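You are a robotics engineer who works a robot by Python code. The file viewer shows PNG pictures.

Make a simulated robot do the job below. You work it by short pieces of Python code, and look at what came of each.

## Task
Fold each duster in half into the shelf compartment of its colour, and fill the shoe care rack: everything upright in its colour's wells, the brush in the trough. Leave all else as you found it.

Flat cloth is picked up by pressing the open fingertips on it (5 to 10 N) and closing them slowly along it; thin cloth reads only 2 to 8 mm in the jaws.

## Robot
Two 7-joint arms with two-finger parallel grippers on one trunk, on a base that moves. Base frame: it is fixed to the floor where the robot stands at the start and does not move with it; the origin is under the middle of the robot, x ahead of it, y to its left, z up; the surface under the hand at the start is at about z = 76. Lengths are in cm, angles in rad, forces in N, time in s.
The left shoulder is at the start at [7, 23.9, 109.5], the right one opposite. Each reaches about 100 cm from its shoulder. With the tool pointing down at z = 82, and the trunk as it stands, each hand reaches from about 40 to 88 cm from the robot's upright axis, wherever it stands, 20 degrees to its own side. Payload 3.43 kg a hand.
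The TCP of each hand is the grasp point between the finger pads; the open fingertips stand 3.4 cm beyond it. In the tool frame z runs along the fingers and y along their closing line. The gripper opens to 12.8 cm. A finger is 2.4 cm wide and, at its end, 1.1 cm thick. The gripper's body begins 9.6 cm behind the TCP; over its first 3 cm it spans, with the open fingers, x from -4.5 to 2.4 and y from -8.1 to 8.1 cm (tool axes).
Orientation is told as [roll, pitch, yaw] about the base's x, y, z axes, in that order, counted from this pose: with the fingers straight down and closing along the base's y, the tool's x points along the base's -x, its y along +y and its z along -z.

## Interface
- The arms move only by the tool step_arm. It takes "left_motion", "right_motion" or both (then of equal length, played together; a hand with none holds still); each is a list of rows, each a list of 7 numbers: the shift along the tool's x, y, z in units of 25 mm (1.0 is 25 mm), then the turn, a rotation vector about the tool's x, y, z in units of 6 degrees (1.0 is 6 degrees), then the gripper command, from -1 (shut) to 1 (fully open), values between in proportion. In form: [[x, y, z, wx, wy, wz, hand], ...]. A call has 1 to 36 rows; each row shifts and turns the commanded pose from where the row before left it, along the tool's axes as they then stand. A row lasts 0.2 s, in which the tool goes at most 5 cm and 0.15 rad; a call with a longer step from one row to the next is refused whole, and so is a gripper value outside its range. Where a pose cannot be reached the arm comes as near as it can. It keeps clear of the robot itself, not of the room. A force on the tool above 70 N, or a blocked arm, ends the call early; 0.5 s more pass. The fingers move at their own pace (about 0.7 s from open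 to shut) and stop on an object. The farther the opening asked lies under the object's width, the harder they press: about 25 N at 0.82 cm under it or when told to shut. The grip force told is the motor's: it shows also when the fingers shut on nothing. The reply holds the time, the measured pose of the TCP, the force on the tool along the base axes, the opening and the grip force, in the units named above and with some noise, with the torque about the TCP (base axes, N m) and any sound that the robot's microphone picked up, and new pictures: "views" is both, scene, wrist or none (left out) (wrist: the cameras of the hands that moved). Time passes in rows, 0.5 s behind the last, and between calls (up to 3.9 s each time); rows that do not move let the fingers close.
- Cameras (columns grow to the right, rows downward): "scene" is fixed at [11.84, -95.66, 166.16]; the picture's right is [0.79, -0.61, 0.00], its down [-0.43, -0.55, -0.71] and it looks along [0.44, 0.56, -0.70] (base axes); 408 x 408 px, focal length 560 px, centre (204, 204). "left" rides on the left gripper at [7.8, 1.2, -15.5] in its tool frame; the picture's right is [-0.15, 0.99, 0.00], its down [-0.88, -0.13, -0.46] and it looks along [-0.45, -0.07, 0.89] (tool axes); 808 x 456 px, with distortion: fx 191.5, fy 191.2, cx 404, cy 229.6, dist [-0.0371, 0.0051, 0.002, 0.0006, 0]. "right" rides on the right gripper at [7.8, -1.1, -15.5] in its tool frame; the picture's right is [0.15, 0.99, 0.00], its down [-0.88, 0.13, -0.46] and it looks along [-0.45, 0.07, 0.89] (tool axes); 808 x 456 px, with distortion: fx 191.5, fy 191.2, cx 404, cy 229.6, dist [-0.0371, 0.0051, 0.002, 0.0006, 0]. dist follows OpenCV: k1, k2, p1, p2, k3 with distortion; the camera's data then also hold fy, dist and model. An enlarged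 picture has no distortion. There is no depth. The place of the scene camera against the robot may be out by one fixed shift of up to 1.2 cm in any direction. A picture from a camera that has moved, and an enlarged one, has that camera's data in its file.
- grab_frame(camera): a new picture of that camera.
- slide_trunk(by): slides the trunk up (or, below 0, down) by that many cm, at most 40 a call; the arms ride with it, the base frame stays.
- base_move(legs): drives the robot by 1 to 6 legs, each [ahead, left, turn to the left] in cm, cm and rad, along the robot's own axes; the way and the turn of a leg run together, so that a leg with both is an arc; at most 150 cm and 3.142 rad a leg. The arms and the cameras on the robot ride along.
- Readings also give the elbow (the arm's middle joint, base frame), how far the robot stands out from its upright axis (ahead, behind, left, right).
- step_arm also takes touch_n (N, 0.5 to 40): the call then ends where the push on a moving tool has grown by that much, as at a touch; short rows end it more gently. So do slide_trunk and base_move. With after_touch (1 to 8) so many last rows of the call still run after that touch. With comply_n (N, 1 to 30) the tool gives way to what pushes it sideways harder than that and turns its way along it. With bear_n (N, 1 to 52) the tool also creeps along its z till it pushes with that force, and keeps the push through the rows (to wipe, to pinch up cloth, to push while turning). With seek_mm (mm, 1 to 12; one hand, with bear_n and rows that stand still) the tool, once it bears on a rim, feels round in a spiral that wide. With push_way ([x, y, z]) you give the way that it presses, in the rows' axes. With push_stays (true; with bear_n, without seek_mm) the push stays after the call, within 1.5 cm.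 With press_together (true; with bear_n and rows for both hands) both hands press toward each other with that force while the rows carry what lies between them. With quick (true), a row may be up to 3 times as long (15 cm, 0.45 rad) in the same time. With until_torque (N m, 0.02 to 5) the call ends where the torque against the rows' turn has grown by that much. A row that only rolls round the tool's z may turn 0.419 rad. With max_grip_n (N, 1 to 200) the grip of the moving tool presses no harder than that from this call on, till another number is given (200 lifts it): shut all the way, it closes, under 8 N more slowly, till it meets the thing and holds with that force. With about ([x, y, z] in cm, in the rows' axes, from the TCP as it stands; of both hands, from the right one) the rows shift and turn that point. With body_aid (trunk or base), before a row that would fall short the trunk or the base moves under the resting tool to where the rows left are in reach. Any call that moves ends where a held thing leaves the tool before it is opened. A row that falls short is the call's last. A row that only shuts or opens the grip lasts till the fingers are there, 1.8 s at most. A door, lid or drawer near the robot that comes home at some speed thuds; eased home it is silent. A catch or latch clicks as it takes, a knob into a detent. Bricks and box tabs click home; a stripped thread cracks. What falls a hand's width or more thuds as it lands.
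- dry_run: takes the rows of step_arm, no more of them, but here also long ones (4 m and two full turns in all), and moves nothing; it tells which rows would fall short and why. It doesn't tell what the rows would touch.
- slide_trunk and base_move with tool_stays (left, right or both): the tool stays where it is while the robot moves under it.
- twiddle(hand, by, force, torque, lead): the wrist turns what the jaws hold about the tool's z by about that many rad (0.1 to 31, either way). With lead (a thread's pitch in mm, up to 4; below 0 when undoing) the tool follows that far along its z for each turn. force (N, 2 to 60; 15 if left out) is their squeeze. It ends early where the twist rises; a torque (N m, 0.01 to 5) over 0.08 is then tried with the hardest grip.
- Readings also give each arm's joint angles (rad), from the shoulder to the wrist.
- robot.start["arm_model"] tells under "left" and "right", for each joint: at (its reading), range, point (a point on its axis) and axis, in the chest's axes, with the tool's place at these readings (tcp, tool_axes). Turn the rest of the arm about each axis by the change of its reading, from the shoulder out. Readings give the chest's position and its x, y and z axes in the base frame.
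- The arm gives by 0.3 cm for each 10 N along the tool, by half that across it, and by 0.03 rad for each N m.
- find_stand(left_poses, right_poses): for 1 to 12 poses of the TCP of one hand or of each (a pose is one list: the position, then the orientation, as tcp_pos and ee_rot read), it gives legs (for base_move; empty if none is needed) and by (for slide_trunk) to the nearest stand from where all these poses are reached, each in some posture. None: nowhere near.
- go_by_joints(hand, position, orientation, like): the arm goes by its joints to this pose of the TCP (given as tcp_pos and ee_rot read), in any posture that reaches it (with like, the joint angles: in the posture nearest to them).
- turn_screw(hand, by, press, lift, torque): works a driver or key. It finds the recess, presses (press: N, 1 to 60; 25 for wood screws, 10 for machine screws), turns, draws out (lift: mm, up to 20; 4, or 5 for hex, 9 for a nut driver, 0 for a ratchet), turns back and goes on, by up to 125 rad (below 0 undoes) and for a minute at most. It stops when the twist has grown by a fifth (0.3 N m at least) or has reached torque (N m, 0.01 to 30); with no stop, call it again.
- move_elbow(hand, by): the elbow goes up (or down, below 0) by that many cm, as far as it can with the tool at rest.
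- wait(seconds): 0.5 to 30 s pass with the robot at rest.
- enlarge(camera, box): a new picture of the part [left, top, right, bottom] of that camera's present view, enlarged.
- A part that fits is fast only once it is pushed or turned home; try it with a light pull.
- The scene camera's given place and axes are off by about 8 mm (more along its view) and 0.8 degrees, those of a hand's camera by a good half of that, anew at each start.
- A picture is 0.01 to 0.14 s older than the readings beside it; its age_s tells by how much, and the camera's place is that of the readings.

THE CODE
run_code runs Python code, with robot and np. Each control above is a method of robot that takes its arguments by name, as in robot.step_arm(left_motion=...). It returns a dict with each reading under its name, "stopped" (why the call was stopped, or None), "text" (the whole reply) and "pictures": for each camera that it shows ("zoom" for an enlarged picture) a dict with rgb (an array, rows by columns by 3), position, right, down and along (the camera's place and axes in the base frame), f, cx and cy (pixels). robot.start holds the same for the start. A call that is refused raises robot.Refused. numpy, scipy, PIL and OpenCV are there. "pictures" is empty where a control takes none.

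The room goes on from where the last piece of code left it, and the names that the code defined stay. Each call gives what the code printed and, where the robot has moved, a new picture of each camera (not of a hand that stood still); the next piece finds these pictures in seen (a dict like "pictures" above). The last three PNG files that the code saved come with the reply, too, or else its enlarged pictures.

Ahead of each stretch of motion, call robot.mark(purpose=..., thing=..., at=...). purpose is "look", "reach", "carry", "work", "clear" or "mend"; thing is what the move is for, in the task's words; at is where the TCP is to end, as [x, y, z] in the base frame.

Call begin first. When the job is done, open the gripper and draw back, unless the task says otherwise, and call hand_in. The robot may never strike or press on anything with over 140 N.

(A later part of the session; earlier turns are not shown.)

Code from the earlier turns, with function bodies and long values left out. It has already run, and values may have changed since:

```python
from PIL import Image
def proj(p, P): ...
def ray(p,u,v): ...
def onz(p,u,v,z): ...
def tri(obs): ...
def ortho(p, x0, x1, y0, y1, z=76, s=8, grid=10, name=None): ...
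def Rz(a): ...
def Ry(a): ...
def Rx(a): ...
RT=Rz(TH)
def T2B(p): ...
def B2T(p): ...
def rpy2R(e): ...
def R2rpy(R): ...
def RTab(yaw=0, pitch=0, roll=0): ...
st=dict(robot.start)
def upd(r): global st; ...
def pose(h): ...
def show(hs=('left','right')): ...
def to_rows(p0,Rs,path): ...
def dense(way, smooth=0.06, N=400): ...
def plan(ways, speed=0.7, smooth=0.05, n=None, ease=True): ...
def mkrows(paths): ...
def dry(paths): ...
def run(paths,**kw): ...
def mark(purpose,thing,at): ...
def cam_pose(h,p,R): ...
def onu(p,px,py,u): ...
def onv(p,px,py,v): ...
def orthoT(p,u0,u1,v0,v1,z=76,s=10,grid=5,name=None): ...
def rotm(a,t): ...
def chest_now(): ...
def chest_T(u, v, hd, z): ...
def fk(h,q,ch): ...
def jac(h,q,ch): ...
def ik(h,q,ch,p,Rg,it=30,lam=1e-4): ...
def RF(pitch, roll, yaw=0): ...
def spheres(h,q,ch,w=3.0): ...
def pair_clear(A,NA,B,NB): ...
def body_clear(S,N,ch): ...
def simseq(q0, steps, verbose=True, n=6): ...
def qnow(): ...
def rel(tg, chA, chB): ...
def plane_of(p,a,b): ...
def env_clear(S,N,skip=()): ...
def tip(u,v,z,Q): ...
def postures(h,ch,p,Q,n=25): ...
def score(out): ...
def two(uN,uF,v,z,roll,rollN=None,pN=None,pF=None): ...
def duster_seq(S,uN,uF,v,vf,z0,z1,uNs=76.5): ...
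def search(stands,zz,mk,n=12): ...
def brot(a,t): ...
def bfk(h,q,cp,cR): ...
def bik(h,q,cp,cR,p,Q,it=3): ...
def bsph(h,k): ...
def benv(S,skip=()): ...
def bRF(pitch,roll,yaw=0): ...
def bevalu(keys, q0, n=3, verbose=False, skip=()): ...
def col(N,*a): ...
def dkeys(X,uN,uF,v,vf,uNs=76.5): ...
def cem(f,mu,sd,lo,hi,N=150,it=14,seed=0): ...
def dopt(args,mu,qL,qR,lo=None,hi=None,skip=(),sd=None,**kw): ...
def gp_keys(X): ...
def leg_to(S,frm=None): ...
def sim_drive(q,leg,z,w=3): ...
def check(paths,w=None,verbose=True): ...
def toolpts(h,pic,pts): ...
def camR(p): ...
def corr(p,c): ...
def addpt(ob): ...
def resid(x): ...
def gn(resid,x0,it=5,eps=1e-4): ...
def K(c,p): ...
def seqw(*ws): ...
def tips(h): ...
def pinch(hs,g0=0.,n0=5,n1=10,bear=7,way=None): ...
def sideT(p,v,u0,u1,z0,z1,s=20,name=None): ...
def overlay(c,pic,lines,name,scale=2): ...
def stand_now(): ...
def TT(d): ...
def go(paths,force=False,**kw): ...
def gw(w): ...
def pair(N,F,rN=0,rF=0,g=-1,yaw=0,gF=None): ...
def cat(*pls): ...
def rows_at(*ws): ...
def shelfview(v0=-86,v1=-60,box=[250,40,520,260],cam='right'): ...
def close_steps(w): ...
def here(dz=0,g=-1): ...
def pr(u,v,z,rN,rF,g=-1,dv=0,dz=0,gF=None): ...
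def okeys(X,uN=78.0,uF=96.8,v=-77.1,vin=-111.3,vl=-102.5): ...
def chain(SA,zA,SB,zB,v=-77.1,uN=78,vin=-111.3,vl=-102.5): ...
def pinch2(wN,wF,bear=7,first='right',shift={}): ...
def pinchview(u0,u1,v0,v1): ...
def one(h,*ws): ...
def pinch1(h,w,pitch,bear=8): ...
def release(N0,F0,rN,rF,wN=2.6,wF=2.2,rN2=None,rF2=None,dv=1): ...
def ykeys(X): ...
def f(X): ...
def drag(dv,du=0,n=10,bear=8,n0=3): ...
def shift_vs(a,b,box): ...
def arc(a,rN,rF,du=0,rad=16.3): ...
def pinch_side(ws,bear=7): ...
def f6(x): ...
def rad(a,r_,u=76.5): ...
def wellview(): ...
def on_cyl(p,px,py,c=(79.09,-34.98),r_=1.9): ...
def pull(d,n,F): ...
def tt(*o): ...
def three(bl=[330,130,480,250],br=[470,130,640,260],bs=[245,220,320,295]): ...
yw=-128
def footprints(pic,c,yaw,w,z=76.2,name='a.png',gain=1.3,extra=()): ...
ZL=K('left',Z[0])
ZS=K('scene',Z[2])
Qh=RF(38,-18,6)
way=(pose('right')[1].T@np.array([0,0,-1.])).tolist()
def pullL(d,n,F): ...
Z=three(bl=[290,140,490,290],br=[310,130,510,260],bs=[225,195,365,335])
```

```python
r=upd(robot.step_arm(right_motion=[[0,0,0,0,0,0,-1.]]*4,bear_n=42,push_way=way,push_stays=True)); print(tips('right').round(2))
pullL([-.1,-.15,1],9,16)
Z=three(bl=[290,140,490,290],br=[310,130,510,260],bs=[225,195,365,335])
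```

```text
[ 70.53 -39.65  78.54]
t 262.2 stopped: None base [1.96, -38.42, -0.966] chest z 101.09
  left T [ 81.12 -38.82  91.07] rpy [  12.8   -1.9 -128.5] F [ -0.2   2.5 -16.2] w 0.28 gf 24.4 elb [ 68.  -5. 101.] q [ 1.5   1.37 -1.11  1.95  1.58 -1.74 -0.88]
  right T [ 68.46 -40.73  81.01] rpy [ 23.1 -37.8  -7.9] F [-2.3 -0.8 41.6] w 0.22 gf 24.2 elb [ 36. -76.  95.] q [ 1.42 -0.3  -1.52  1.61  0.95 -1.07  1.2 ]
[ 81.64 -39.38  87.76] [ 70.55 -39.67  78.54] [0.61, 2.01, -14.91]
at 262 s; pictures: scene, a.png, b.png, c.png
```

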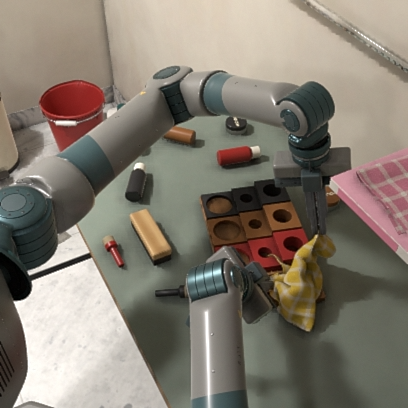

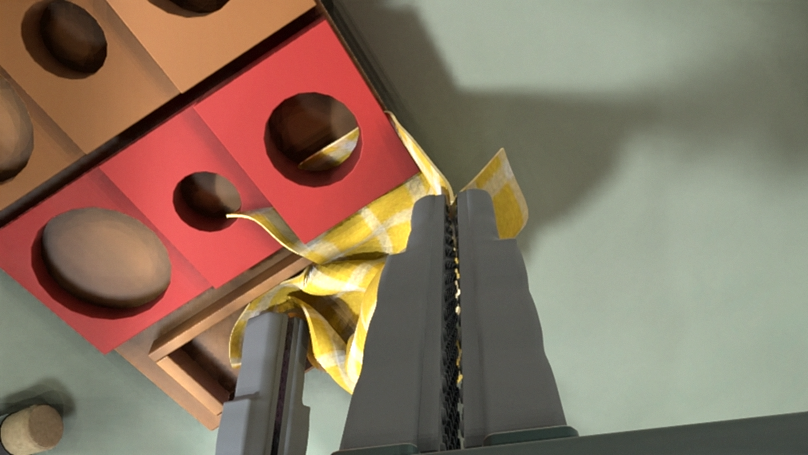

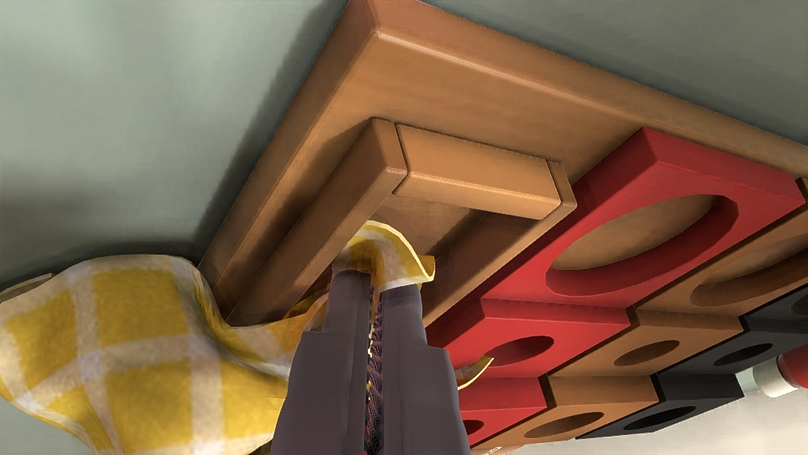

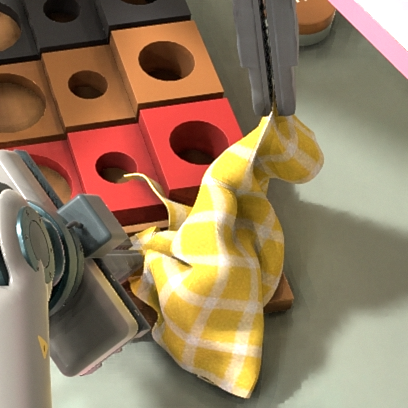

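```python
ZL=K('left',Z[0])
for nm,px in(('back-left',(325,17)),('back-right',(420,173)),('front-right',(307,243)),('front-left',(194,104))): print(nm,B2T(onz(ZL,*px,80.5)).round(2))
for z in(78,79,80): print('hem exit',z,B2T(onz(ZL,389,111,z)).round(2), 'chord',B2T(onz(ZL,358,127,z)).round(2),B2T(onz(ZL,300,165,z)).round(2))
H=robot.enlarge(camera='left',box=[335,150,425,220])['pictures']['zoom']
Image.fromarray(np.clip(H['rgb']*1.5,0,255).astype(np.uint8)).resize((1616,912),Image.LANCZOS).save('a.png')
H=robot.enlarge(camera='scene',box=[262,222,332,292])['pictures']['zoom']
Image.fromarray(np.clip(H['rgb']*1.3,0,255).astype(np.uint8)).resize((1000,1000),Image.LANCZOS).save('b.png')
```

```text
back-left [ 83.78 -32.16  80.5 ]
back-right [ 81.44 -39.33  80.5 ]
front-right [ 75.56 -37.4   80.5 ]
front-left [ 77.78 -30.28  80.5 ]
hem exit 78 [ 82.49 -37.    78.  ] chord [ 80.96 -36.35  78.  ] [ 77.78 -35.37  78.  ]
hem exit 79 [ 82.56 -36.77  79.  ] chord [ 81.08 -36.15  79.  ] [ 78.01 -35.2   79.  ]
hem exit 80 [ 82.62 -36.55  80.  ] chord [ 81.2  -35.94  80.  ] [ 78.24 -35.03  80.  ]
at 262 s; pictures: a.png, b.png
```

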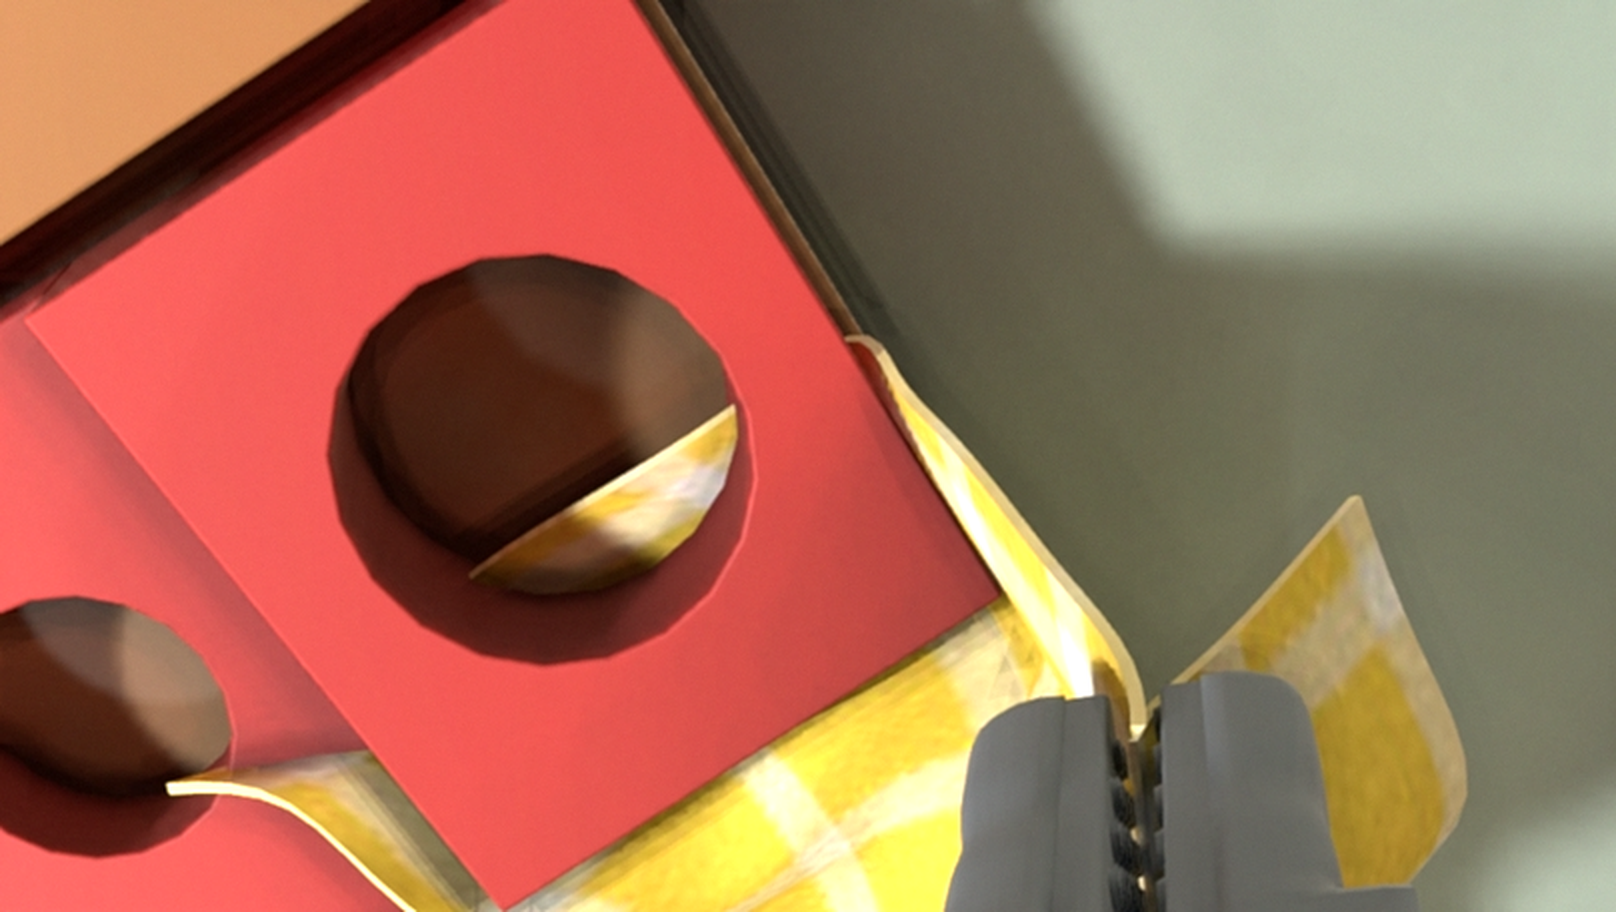

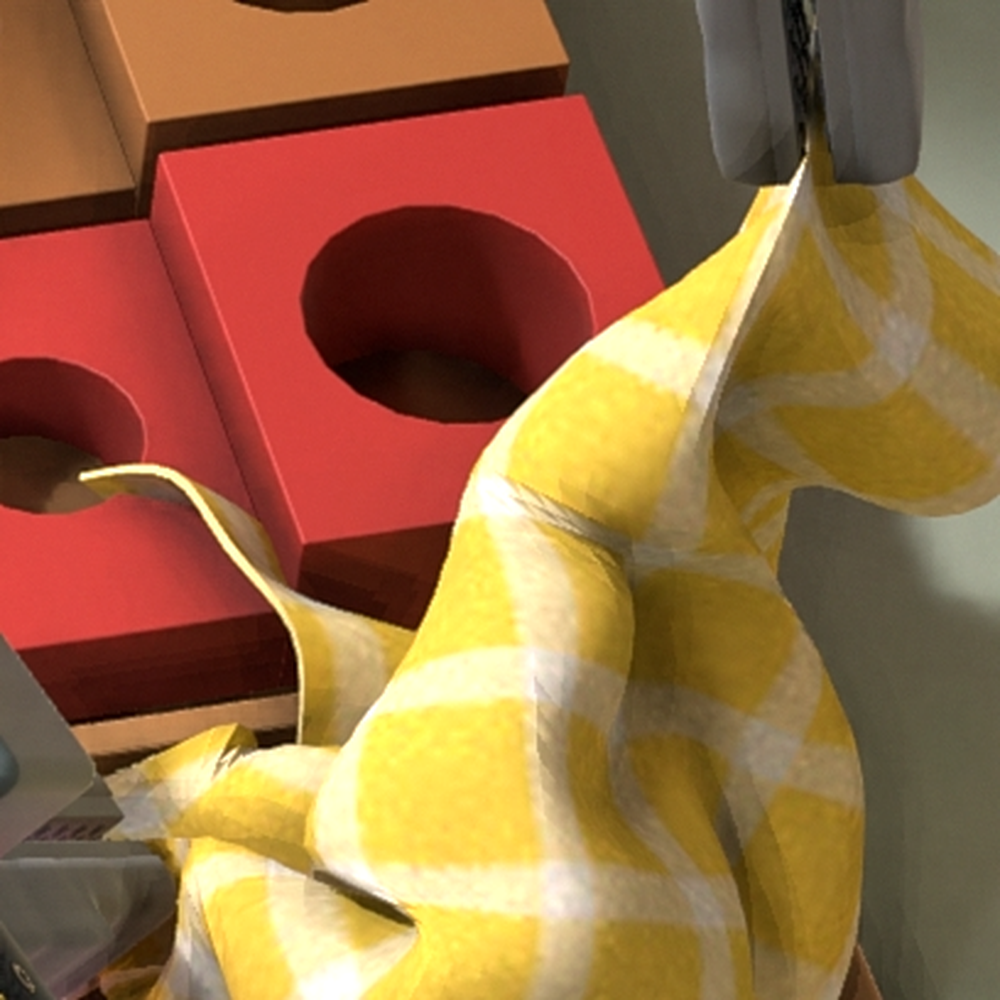

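```python
Ql=pose('left')[1]
for v_ in(-41,-42,-43):
    check(plan(one('left',(*tip(81.6,v_,87.5,Ql),-1),(*tip(81,v_-1,95.5,Ql),-1))))
```

```text
rows 5 env (2.3, 'body-shelf', 'left', 4) pair (11.8, 'body/body', 0) lim 0.07 err 0.0002 {'l': [71.0, -10.0, 104.0]}
rows 6 env (1.3, 'body-shelf', 'left', 5) pair (11.6, 'body/body', 1) lim 0.07 err 0.0001 {'l': [71.0, -11.0, 104.0]}
rows 6 env (0.3, 'body-shelf', 'left', 5) pair (11.5, 'body/body', 1) lim 0.07 err 0.0002 {'l': [72.0, -11.0, 104.0]}
at 262 s; pictures: none, as the robot has not moved
```

```python
r=upd(robot.step_arm(right_motion=[[0,0,0,0,0,0,-1.]]*4,bear_n=52,push_way=way,push_stays=True)); print(tips('right').round(2))
Ql=pose('left')[1]; Q2=RT@Rx(np.radians(-8))@RT.T@Ql; t0_=tips('left')
check(plan(one('left',(*tip(81.6,-41.4,87.5,Q2),-1),(*tip(81,-42.4,95.5,Q2),-1))))
pth=plan(one('left',(*tip(t0_[0],t0_[1]-2,t0_[2]-.3,Q2),-1)),n=8,ease=False)
rows=mkrows(pth)['left_motion']; still=[[0,0,0,0,0,0,-1.]]
d=np.array([-.1,-.15,1]); wayL=(Ql.T@T2B(d/np.linalg.norm(d))).tolist()
r=upd(robot.step_arm(left_motion=still*4+rows+still*5,bear_n=22,push_way=wayL)); show(); print(tips('left').round(2),tips('right').round(2),st.get('left_mean force'))
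Z=three(bl=[290,140,490,290],br=[310,130,510,260],bs=[225,195,365,335])
```

```text
[ 70.46 -39.43  78.57]
rows 6 env (4.0, 'body-shelf', 'left', 5) pair (11.8, 'body/body', 1) lim 0.22 err 0.0002 {'l': [70.0, -7.0, 103.0]}
t 266.8 stopped: None base [1.95, -38.42, -0.966] chest z 101.05
  left T [ 81.22 -40.26  90.67] rpy [  17.    -7.4 -129. ] F [  1.5   6.9 -23.1] w 0.26 gf 25.6 elb [ 68.  -3. 101.] q [ 1.46  1.41 -1.1   1.96  1.61 -1.6  -0.88]
  right T [ 68.31 -40.87  80.86] rpy [ 23.  -38.3  -7.8] F [-2.6 -5.3 52.4] w 0.22 gf 23.2 elb [ 36. -77.  95.] q [ 1.42 -0.29 -1.52  1.62  0.93 -1.07  1.21]
[ 81.73 -41.21  87.45] [ 70.41 -39.82  78.4 ] [2.42, 7.84, -23.69]
at 267 s; pictures: scene, left, a.png, b.png, c.png
```

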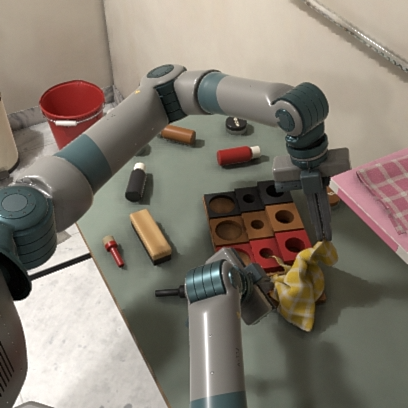

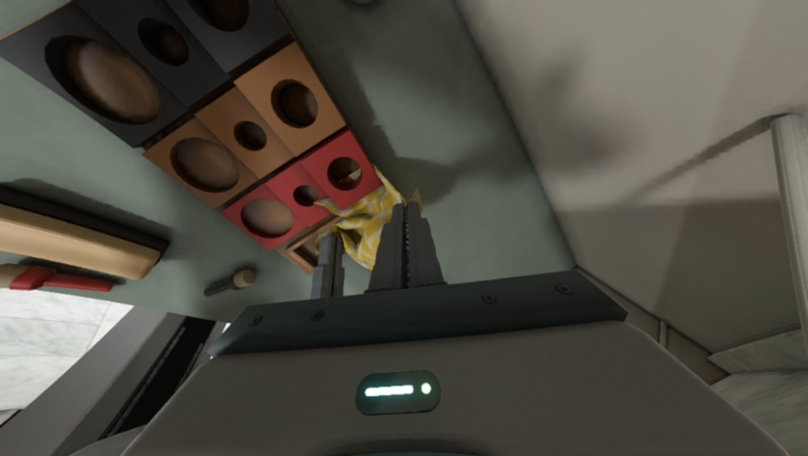

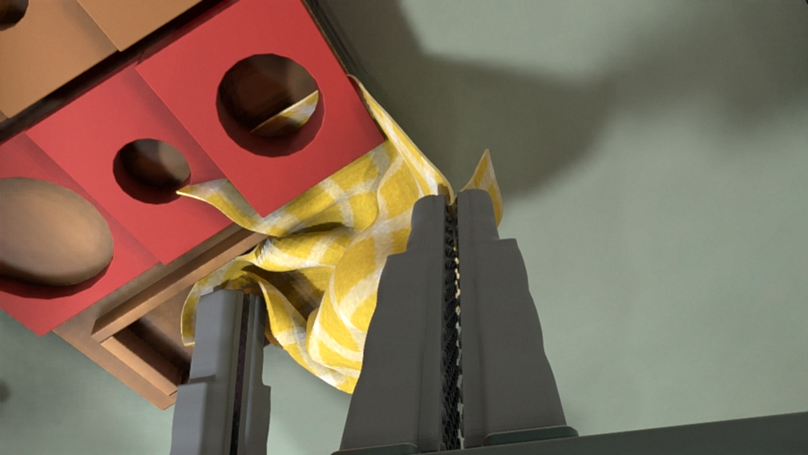

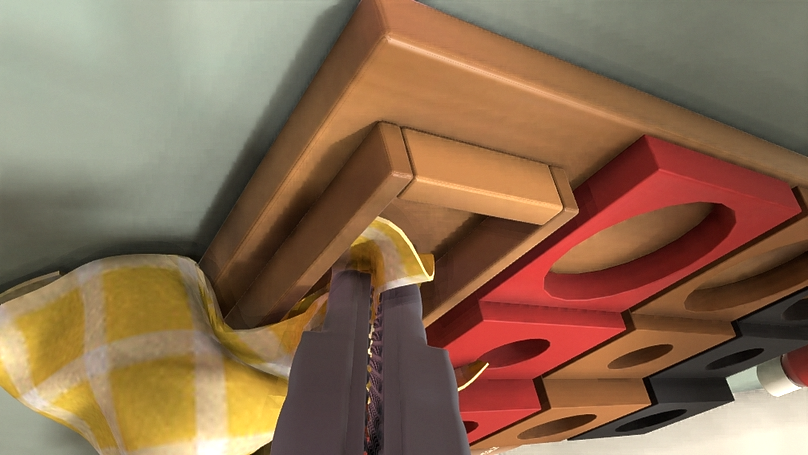

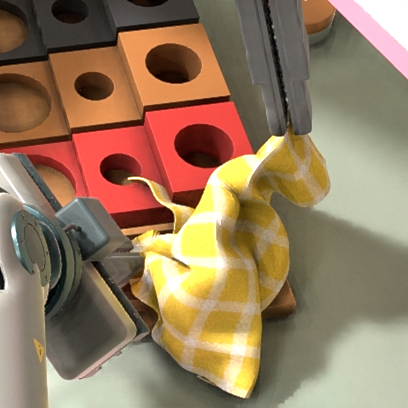

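```python
Qa=RF(2,-14,yw)
mark('mend','yellow duster',tip(81.8,-39.3,86,Qa)[0])
go(plan(one('left',(*tip(81.8,-39.2,85.5,Qa),-1)),speed=.3))
Qd=RF(38,-10,0)
mark('mend','yellow duster',tip(69.5,-54,77.6,Qd)[0])
go(plan(one('right',(*tip(70.2,-40,83,Qh),-1),(*tip(69.5,-47,83,Qh),-1),(*tip(69.3,-54.5,79.3,Qd),-1)),speed=.5))
Z=three(bl=[290,140,490,290],br=[380,130,600,270],bs=[225,205,375,355])
```

```text
rows 5 env (7.0, 'body-shelf', 'left', 0) pair (11.2, 'body/body', 4) lim 0.33 err 0.0002 {'l': [68.0, -4.0, 101.0]}
t 269.0 stopped: None base [1.95, -38.42, -0.966] chest z 101.08
  left T [ 81.17 -38.85  89.32] rpy [  15.1   -2.8 -128.5] F [-0.1 -0.2 -0.2] w 0.26 gf 25.0 elb [ 68.  -3. 101.] q [ 1.44  1.41 -1.11  1.98  1.56 -1.65 -0.89]
  tips {'l': [81.76, -39.52, 86.04]}
rows 10 env (6.0, 'body-rack', 'right', 0) pair (10.0, 'body/body', 2) lim 0.11 err 0.0001 {'r': [31.0, -84.0, 98.0]}
t 271.4 stopped: None base [1.96, -38.41, -0.966] chest z 101.13
  right T [ 67.56 -54.72  79.71] rpy [ 12.6 -34.7  -7.6] F [2.9 6.6 2.6] w 0.23 gf 24.3 elb [ 32. -84.  97.] q [ 1.48 -0.1  -1.53  1.67  1.03 -1.16  1.12]
  tips {'r': [69.53, -54.24, 76.98]}
at 271 s; pictures: scene, right, left, a.png, b.png, c.png
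```

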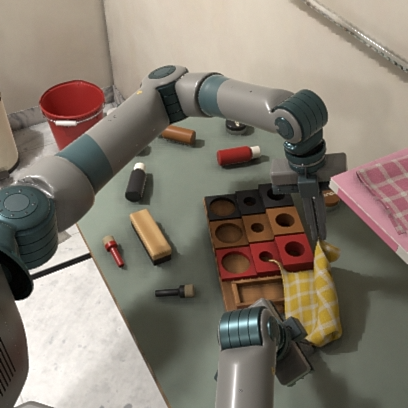

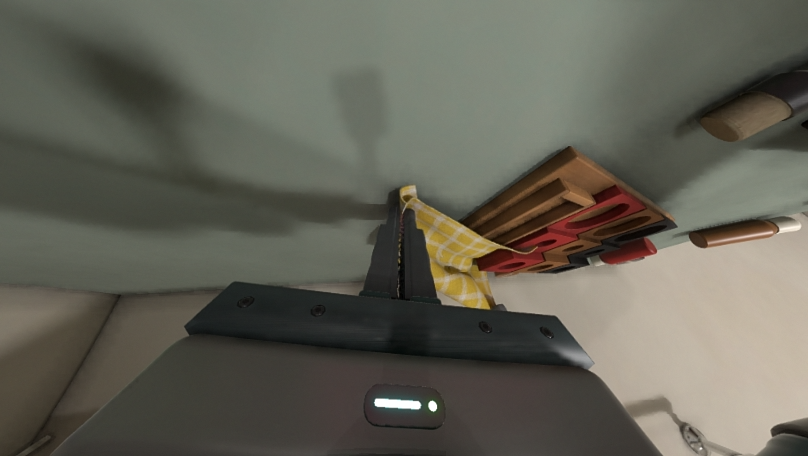

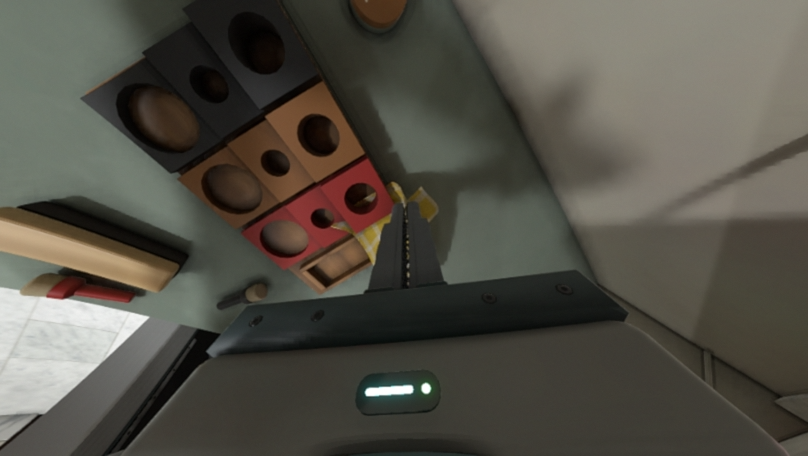

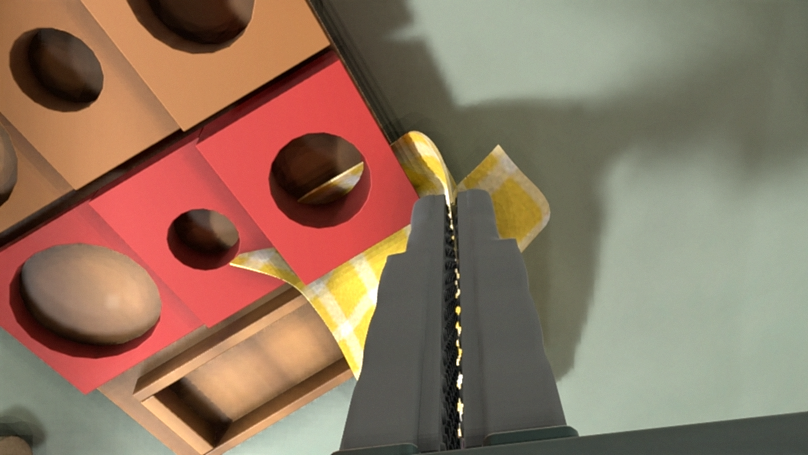

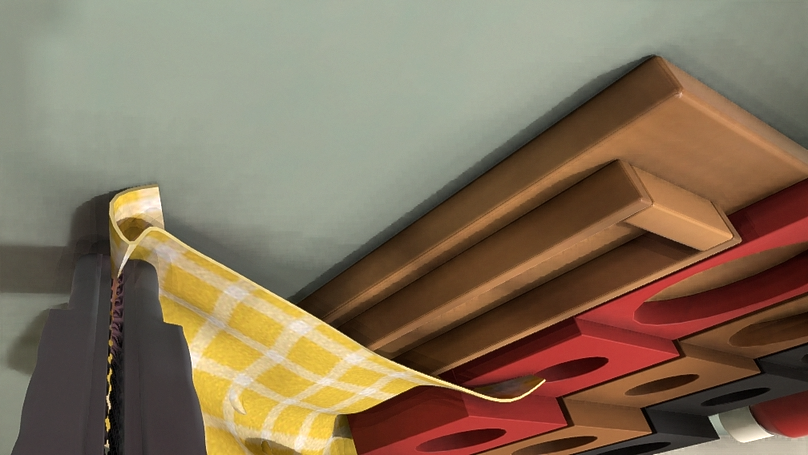

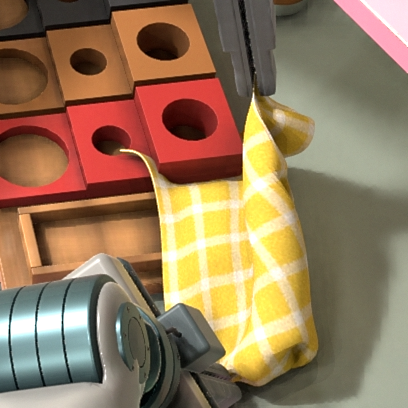

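```python
ZL=K('left',Z[0]); show()
cs=np.array([B2T(onz(ZL,*px,80.5)) for px in((336,50),(198,142),(305,286))]); print(cs.round(2))
xr=cs[0]-cs[1]; yr=cs[1]-cs[2]; print('yaw',np.degrees(np.arctan2(xr[1],xr[0])),np.degrees(np.arctan2(-yr[0],yr[1])),'centre',((cs[0]+cs[2])/2).round(2))
c_=(cs[0]+cs[2])/2; a_=np.arctan2(-yr[0],yr[1])
for z in(77.5,78,78.5,79,79.5): print(z,[ (Rz(-a_)@(B2T(onz(ZL,*px,z))-c_))[:2].round(2) for px in((363,163),(299,200),(390,146),(228,264))])
H=robot.enlarge(camera='left',box=[335,150,425,220])['pictures']['zoom']
Image.fromarray(np.clip(H['rgb']*1.5,0,255).astype(np.uint8)).resize((1616,912),Image.LANCZOS).save('a.png')
H=robot.enlarge(camera='right',box=[455,225,555,290])['pictures']['zoom']
Image.fromarray(np.clip(H['rgb']*1.8,0,255).astype(np.uint8)).resize((1616,912),Image.LANCZOS).save('b.png')
```

```text
t 271.4 stopped: None base [1.96, -38.41, -0.966] chest z 101.13
  left T [ 81.3  -38.72  89.28] rpy [  15.    -2.9 -128.7] F [-0.1  0.7  0.2] w 0.26 gf 24.6 elb [ 68.  -3. 101.] q [ 1.45  1.41 -1.11  1.99  1.56 -1.66 -0.88]
  right T [ 67.56 -54.72  79.71] rpy [ 12.6 -34.7  -7.6] F [2.9 6.6 2.6] w 0.23 gf 24.3 elb [ 32. -84.  97.] q [ 1.48 -0.1  -1.53  1.67  1.03 -1.16  1.12]
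[[ 83.62 -33.41  80.5 ]
 [ 77.62 -31.55  80.5 ]
 [ 74.91 -38.48  80.5 ]]
yaw -17.18773040163204 -21.33900110437744 centre [ 79.27 -35.94  80.5 ]
77.5 [array([ 1.79, -1.3 ]), array([-1.67, -1.35]), array([ 3.29, -1.22]), array([-6.21, -2.37])]
78 [array([ 1.81, -1.14]), array([-1.59, -1.19]), array([ 3.27, -1.06]), array([-6.04, -2.19])]
78.5 [array([ 1.82, -0.98]), array([-1.51, -1.03]), array([ 3.26, -0.91]), array([-5.87, -2.01])]
79 [array([ 1.83, -0.82]), array([-1.43, -0.87]), array([ 3.24, -0.75]), array([-5.71, -1.83])]
79.5 [array([ 1.85, -0.66]), array([-1.35, -0.7 ]), array([ 3.23, -0.59]), array([-5.54, -1.65])]
at 271 s; pictures: a.png, b.png
```

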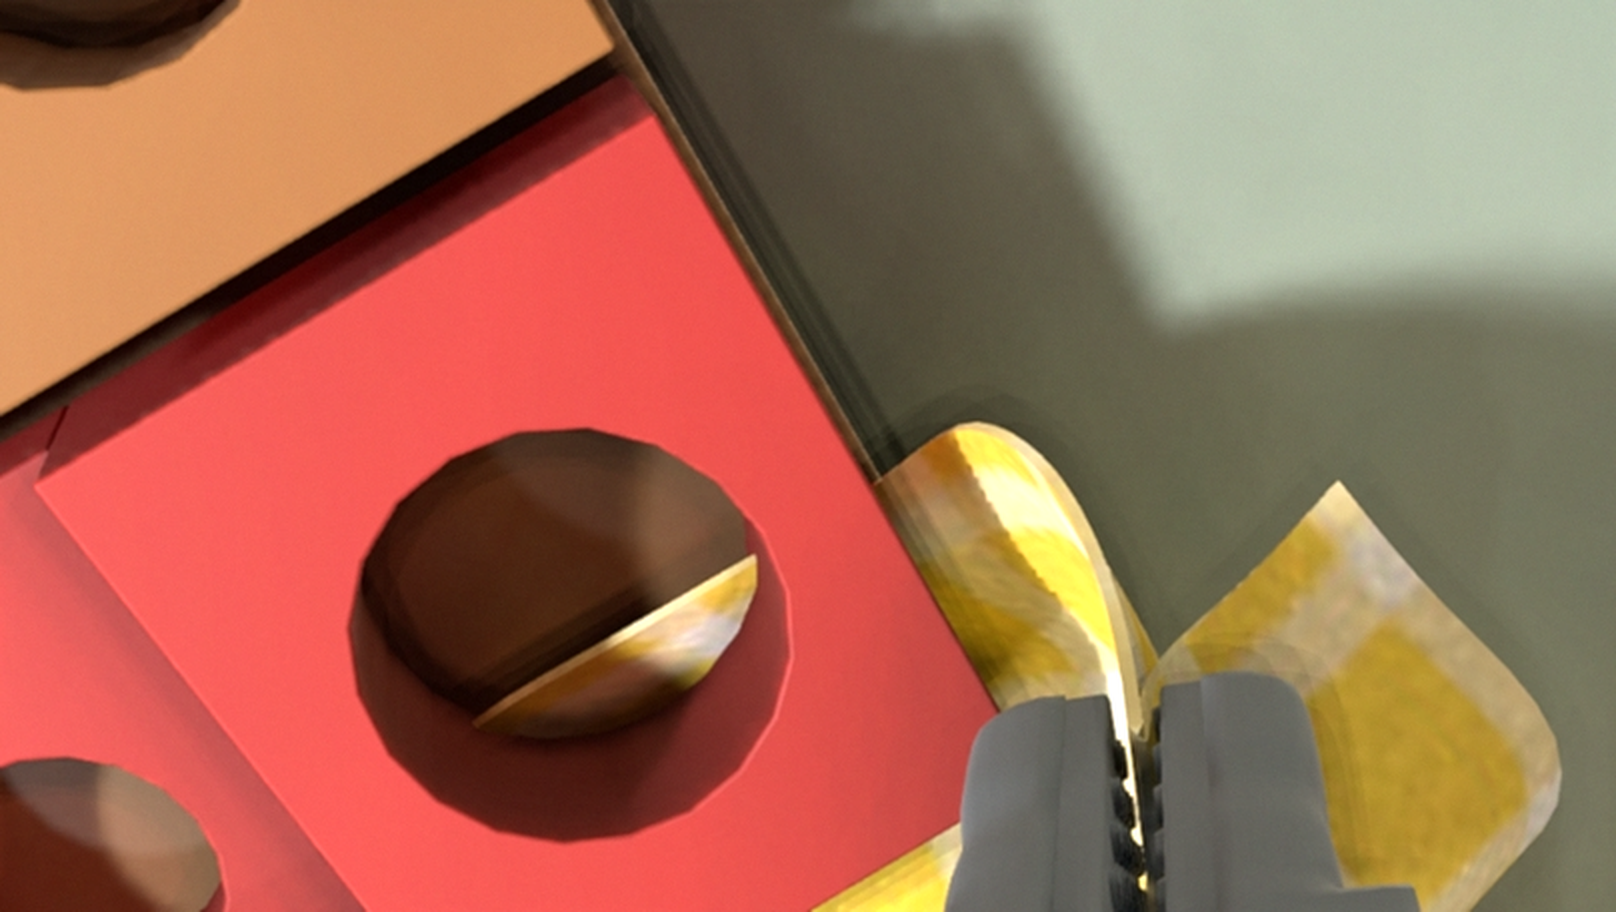

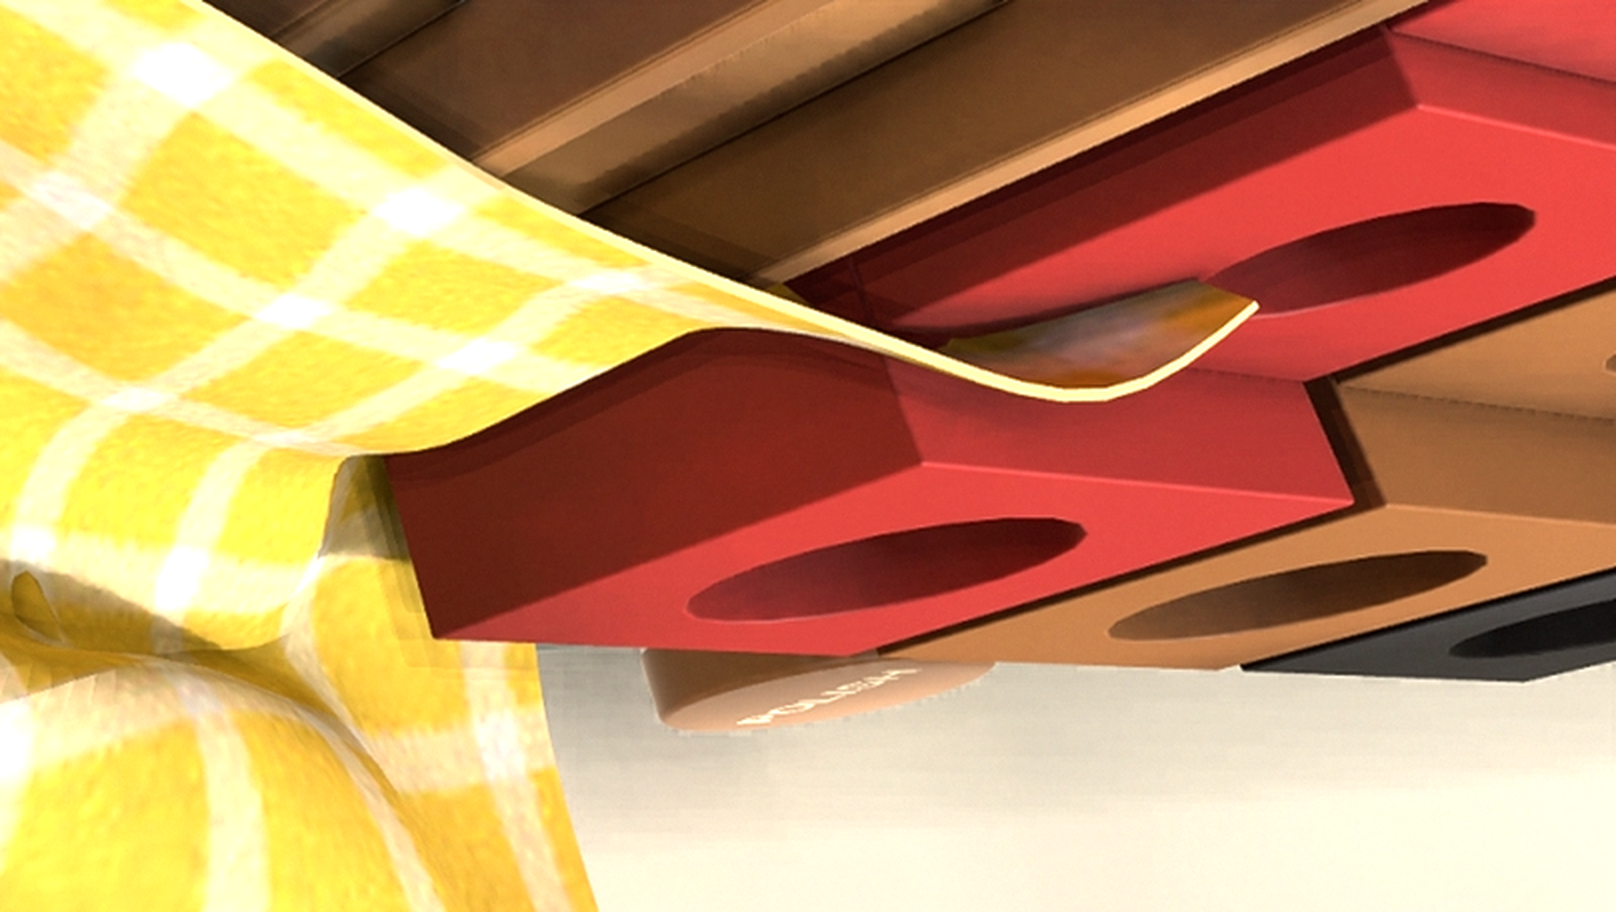

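```python
RC=np.array([79.27,-35.94]); RY=-21.3
def rk(x,y,z): return np.r_[RC+Rz(np.radians(RY))[:2,:2]@[x,y],z]
ch=chest_now()
for pit,ya in((50,12),(56,12),(56,20),(62,15)):
  for rl in(-10,-18):
    Qb=RF(pit,0,ya); hp=rk(1.4,2.9,81.4); print('pit',pit,ya,'roll',rl)
    simseq(qnow(),[('up',ch,{'right':tip(70,-50,84,RF(42,-5,3))}),('over',ch,{'right':tip(hp[0]-2,hp[1],84,Qb)}),('hold',ch,{'right':tip(*hp,Qb)}),
      ('PH',ch,{'left':tip(83.5,-40,87,RF(-12,rl,yw))}),('PHup',ch,{'left':tip(83.5,-40,92,RF(-12,rl,yw))}),('PR',ch,{'left':tip(81.5,-39.5,87.3,RF(12,rl,yw))})],verbose=1,n=4)
```

```text
pit 50 12 roll -10
up       env (8.0, 'l:body-shelf') pair (14.2, 'body/body') body 14 lim 0.23 err 0.000
over     env (8.0, 'l:body-shelf') pair (5.6, 'body/body') body 11 lim 0.00 err 0.262
hold     env (4.3, 'r:body-rack') pair (5.6, 'body/body') body 11 lim 0.00 err 0.344
PH       env (1.5, 'l:wrist-shelf') pair (7.0, 'finger/body') body 11 lim 0.00 err 0.000
PHup     env (0.9, 'l:body-shelf') pair (7.7, 'finger/body') body 11 lim 0.00 err 0.000
PR       env (2.7, 'l:body-shelf') pair (8.1, 'finger/body') body 11 lim 0.00 err 0.000
pit 50 12 roll -18
up       env (8.0, 'l:body-shelf') pair (14.2, 'body/body') body 14 lim 0.23 err 0.000
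over     env (8.0, 'l:body-shelf') pair (5.6, 'body/body') body 11 lim 0.00 err 0.262
hold     env (4.3, 'r:body-rack') pair (5.6, 'body/body') body 11 lim 0.00 err 0.344
PH       env (3.7, 'l:wrist-shelf') pair (6.4, 'body/body') body 11 lim 0.00 err 0.000
PHup     env (2.4, 'l:body-shelf') pair (7.1, 'finger/body') body 11 lim 0.00 err 0.000
PR       env (4.1, 'l:body-shelf') pair (7.8, 'finger/body') body 11 lim 0.00 err 0.000
pit 56 12 roll -10
up       env (8.0, 'l:body-shelf') pair (14.2, 'body/body') body 14 lim 0.23 err 0.000
over     env (5.1, 'r:body-rack') pair (6.2, 'finger/finger') body 12 lim 0.00 err 0.264
hold     env (3.2, 'r:body-rack') pair (7.0, 'finger/body') body 12 lim 0.00 err 0.285
PH       env (1.5, 'l:wrist-shelf') pair (7.2, 'finger/body') body 12 lim 0.00 err 0.000
PHup     env (0.9, 'l:body-shelf') pair (8.4, 'finger/body') body 12 lim 0.00 err 0.000
PR       env (2.7, 'l:body-shelf') pair (8.3, 'finger/body') body 12 lim 0.00 err 0.000
pit 56 12 roll -18
up       env (8.0, 'l:body-shelf') pair (14.2, 'body/body') body 14 lim 0.23 err 0.000
over     env (5.1, 'r:body-rack') pair (6.2, 'finger/finger') body 12 lim 0.00 err 0.264
hold     env (3.2, 'r:body-rack') pair (7.0, 'finger/body') body 12 lim 0.00 err 0.285
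PH       env (3.2, 'r:body-rack') pair (7.0, 'body/body') body 12 lim 0.00 err 0.000
PHup     env (2.4, 'l:body-shelf') pair (7.7, 'finger/body') body 12 lim 0.00 err 0.000
PR       env (3.2, 'r:body-rack') pair (7.8, 'finger/body') body 12 lim 0.00 err 0.000
pit 56 20 roll -10
up       env (8.0, 'l:body-shelf') pair (14.2, 'body/body') body 14 lim 0.23 err 0.000
over     env (5.3, 'r:cam-rack') pair (5.2, 'finger/finger') body 12 lim 0.00 err 0.158
hold     env (4.1, 'r:body-rack') pair (6.4, 'finger/finger') body 12 lim 0.00 err 0.176
PH       env (1.5, 'l:wrist-shelf') pair (6.9, 'finger/body') body 12 lim 0.00 err 0.000
PHup     env (0.9, 'l:body-shelf') pair (7.3, 'finger/body') body 12 lim 0.00 err 0.000
PR       env (2.7, 'l:body-shelf') pair (8.0, 'finger/body') body 12 lim 0.00 err 0.000
pit 56 20 roll -18
up       env (8.0, 'l:body-shelf') pair (14.2, 'body/body') body 14 lim 0.23 err 0.000
over     env (5.3, 'r:cam-rack') pair (5.2, 'finger/finger') body 12 lim 0.00 err 0.158
hold     env (4.1, 'r:body-rack') pair (6.4, 'finger/finger') body 12 lim 0.00 err 0.176
PH       env (3.7, 'l:wrist-shelf') pair (6.3, 'body/body') body 12 lim 0.00 err 0.000
PHup     env (2.4, 'l:body-shelf') pair (7.0, 'finger/body') body 12 lim 0.00 err 0.000
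PR       env (4.1, 'l:body-shelf') pair (7.4, 'finger/body') body 12 lim 0.00 err 0.000
pit 62 15 roll -10
up       env (8.0, 'l:body-shelf') pair (14.2, 'body/body') body 14 lim 0.23 err 0.000
over     env (4.4, 'r:cam-rack') pair (5.6, 'finger/finger') body 10 lim 0.00 err 0.127
hold     env (1.9, 'r:body-rack') pair (6.5, 'finger/finger') body 11 lim 0.00 err 0.173
PH       env (1.5, 'l:wrist-shelf') pair (7.9, 'finger/body') body 11 lim 0.00 err 0.000
PHup     env (0.9, 'l:body-shelf') pair (8.4, 'finger/body') body 11 lim 0.00 err 0.000
PR       env (1.9, 'r:body-rack') pair (9.2, 'finger/body') body 11 lim 0.00 err 0.000
pit 62 15 roll -18
up       env (8.0, 'l:body-shelf') pair (14.2, 'body/body') body 14 lim 0.23 err 0.000
over     env (4.4, 'r:cam-rack') pair (5.6, 'finger/finger') body 10 lim 0.00 err 0.127
hold     env (1.9, 'r:body-rack') pair (6.5, 'finger/finger') body 11 lim 0.00 err 0.173
PH       env (1.9, 'r:body-rack') pair (7.5, 'finger/body') body 11 lim 0.00 err 0.000
PHup     env (1.9, 'r:body-rack') pair (7.9, 'finger/body') body 11 lim 0.00 err 0.000
PR       env (1.9, 'r:body-rack') pair (8.6, 'finger/body') body 11 lim 0.00 err 0.000
at 271 s; pictures: none, as the robot has not moved
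```

```python
for pit,ya in((50,30),(56,30),(50,40),(56,40),(45,45)):
    Qb=RF(pit,0,ya); hp=rk(1.2,3.0,81.4); print('pit',pit,ya); rl=-17
    q,_=simseq(qnow(),[('up',ch,{'right':tip(69,-50,84,RF(42,-5,10))}),('over',ch,{'right':tip(hp[0]-5,hp[1]-2,84,Qb)}),('hold',ch,{'right':tip(*hp,Qb)}),
      ('PH',ch,{'left':tip(83.5,-40,87,RF(-12,rl,yw))}),('PR',ch,{'left':tip(81.5,-39.5,87.3,RF(12,rl,yw))})],verbose=1,n=4); print(q['right'].round(2))
```

```text
pit 50 30
up       env (8.0, 'l:body-shelf') pair (16.1, 'body/body') body 14 lim 0.28 err 0.000
over     env (8.0, 'l:body-shelf') pair (4.6, 'finger/finger') body 12 lim 0.01 err 0.000
hold     env (6.0, 'r:body-rack') pair (5.0, 'finger/finger') body 11 lim 0.00 err 0.181
PH       env (3.4, 'l:wrist-shelf') pair (5.1, 'body/body') body 12 lim 0.00 err 0.000
PR       env (5.5, 'l:body-shelf') pair (6.3, 'finger/body') body 12 lim 0.00 err 0.000
[ 1.64 -0.4  -1.73  1.2   1.23 -0.68  0.69]
pit 56 30
up       env (8.0, 'l:body-shelf') pair (16.1, 'body/body') body 14 lim 0.28 err 0.000
over     env (7.0, 'r:cam-rack') pair (5.2, 'finger/finger') body 12 lim 0.05 err 0.000
hold     env (4.5, 'r:cam-rack') pair (4.5, 'finger/finger') body 12 lim 0.00 err 0.096
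PH       env (3.4, 'l:wrist-shelf') pair (5.5, 'body/body') body 12 lim 0.00 err 0.000
PR       env (4.9, 'r:body-rack') pair (6.0, 'finger/body') body 12 lim 0.00 err 0.000
[ 1.64 -0.4  -1.78  1.26  1.09 -0.54  0.81]
pit 50 40
up       env (8.0, 'l:body-shelf') pair (16.1, 'body/body') body 14 lim 0.28 err 0.000
over     env (8.0, 'l:body-shelf') pair (4.3, 'finger/finger') body 12 lim 0.03 err 0.000
hold     env (6.3, 'r:body-rack') pair (3.7, 'finger/finger') body 11 lim 0.00 err 0.176
PH       env (3.4, 'l:wrist-shelf') pair (4.7, 'body/body') body 11 lim 0.00 err 0.000
PR       env (5.5, 'l:body-shelf') pair (6.0, 'body/body') body 11 lim 0.00 err 0.000
[ 1.4  -0.4  -1.41  1.12  1.18 -0.85  0.21]
pit 56 40
up       env (8.0, 'l:body-shelf') pair (16.1, 'body/body') body 14 lim 0.28 err 0.000
over     env (7.7, 'r:cam-rack') pair (4.9, 'finger/finger') body 12 lim 0.07 err 0.000
hold     env (4.5, 'r:body-rack') pair (4.0, 'finger/finger') body 11 lim 0.00 err 0.100
PH       env (3.4, 'l:wrist-shelf') pair (4.6, 'finger/body') body 11 lim 0.00 err 0.000
PR       env (4.5, 'r:body-rack') pair (5.0, 'finger/body') body 11 lim 0.00 err 0.000
[ 1.49 -0.4  -1.62  1.16  1.31 -0.58  0.26]
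pit 45 45
up       env (8.0, 'l:body-shelf') pair (16.1, 'body/body') body 14 lim 0.28 err 0.000
over     env (5.8, 'r:wrist-shelf') pair (3.8, 'finger/finger') body 12 lim 0.00 err 0.003
hold     env (5.0, 'r:wrist-shelf') pair (4.2, 'finger/finger') body 12 lim 0.00 err 0.240
PH       env (3.4, 'l:wrist-shelf') pair (4.5, 'body/body') body 12 lim 0.00 err 0.000
PR       env (5.4, 'r:wrist-shelf') pair (5.9, 'body/body') body 12 lim 0.00 err 0.000
[ 1.52 -0.4  -1.51  1.05  1.41 -0.83  0.1 ]
at 271 s; pictures: none, as the robot has not moved
```

```python
Qn_=pose('right')[1]; t0_=tips('right'); Sn=stand_now()
chB=chest_T(Sn[0],Sn[1],Sn[2]+12,chest_now()[0][2])
Qb=RF(53,0,14); hp=rk(1.2,3.0,81.4)
q,_=simseq(qnow(),[('up',ch,{'right':tip(66,-54.5,84,RF(48,-2,2))}),('turn',chB,{'left':pose('left')}),('over',chB,{'right':tip(hp[0]-2,hp[1]-.5,84,Qb)}),('hold',chB,{'right':tip(*hp,Qb)}),
      ('PH',chB,{'left':tip(83.5,-40,87,RF(-12,-17,yw))}),('PR',chB,{'left':tip(81.5,-39.5,87.3,RF(12,-17,yw))})],verbose=1,n=4); print(q)
mark('mend','yellow duster',tip(66,-54.5,84,RF(48,-2,2))[0])
o=(*tip(t0_[0],t0_[1]+.3,t0_[2]+.6,Qn_),gw(2.8))
go({'right':[o,o,o]+[(*tip(t0_[0]+d[0],t0_[1]+d[1],t0_[2]+d[2],RF(38+k*2,-10+1.6*k,.4*k)),gw(2.8)) for k,d in enumerate([(-.3,.2,1.5),(-1,.1,3),(-2,0,4.7),(-3,-.2,6.2),(-3.5,-.3,7)],1)]})
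Z=three(bl=[290,140,490,290],br=[330,130,600,290],bs=[225,205,375,355])
```

```text
up       env (8.0, 'l:body-shelf') pair (18.2, 'body/body') body 15 lim 0.32 err 0.000
turn     env (7.9, 'l:body-shelf') pair (13.7, 'body/finger') body 15 lim 0.32 err 0.000
over     env (6.4, 'r:cam-rack') pair (2.0, 'body/body') body 12 lim 0.09 err 0.000
hold     env (3.2, 'r:cam-rack') pair (1.9, 'body/body') body 12 lim 0.06 err 0.000
PH       env (3.2, 'r:cam-rack') pair (1.4, 'body/body') body 12 lim 0.06 err 0.000
PR       env (3.2, 'r:cam-rack') pair (1.9, 'body/body') body 12 lim 0.06 err 0.000
{'left': array([ 1.44447745,  1.1127189 , -1.08294395,  1.78634143,  1.61264312,
       -1.59109498, -1.01513483]), 'right': array([ 1.49843011, -0.34173746, -1.59623246,  1.3744116 ,  0.69873656,
       -1.03314517,  1.13194512])}
rows 8 env (8.8, 'body-rack', 'right', 0) pair (17.4, 'body/body', 0) lim 0.30 err 0.0001 {'r': [31.0, -86.0, 101.0]}
t 273.6 stopped: None base [1.96, -38.41, -0.966] chest z 101.01
  right T [ 63.6  -54.74  86.23] rpy [  2.6 -47.7   0.1] F [0.2 0.7 0.3] w 2.82 gf 0.1 elb [ 31. -86. 101.] q [ 1.57 -0.05 -1.54  1.95  0.8  -1.28  1.29]
  tips {'r': [66.11, -54.58, 83.95]}
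at 274 s; pictures: scene, right, a.png, b.png, c.png
```

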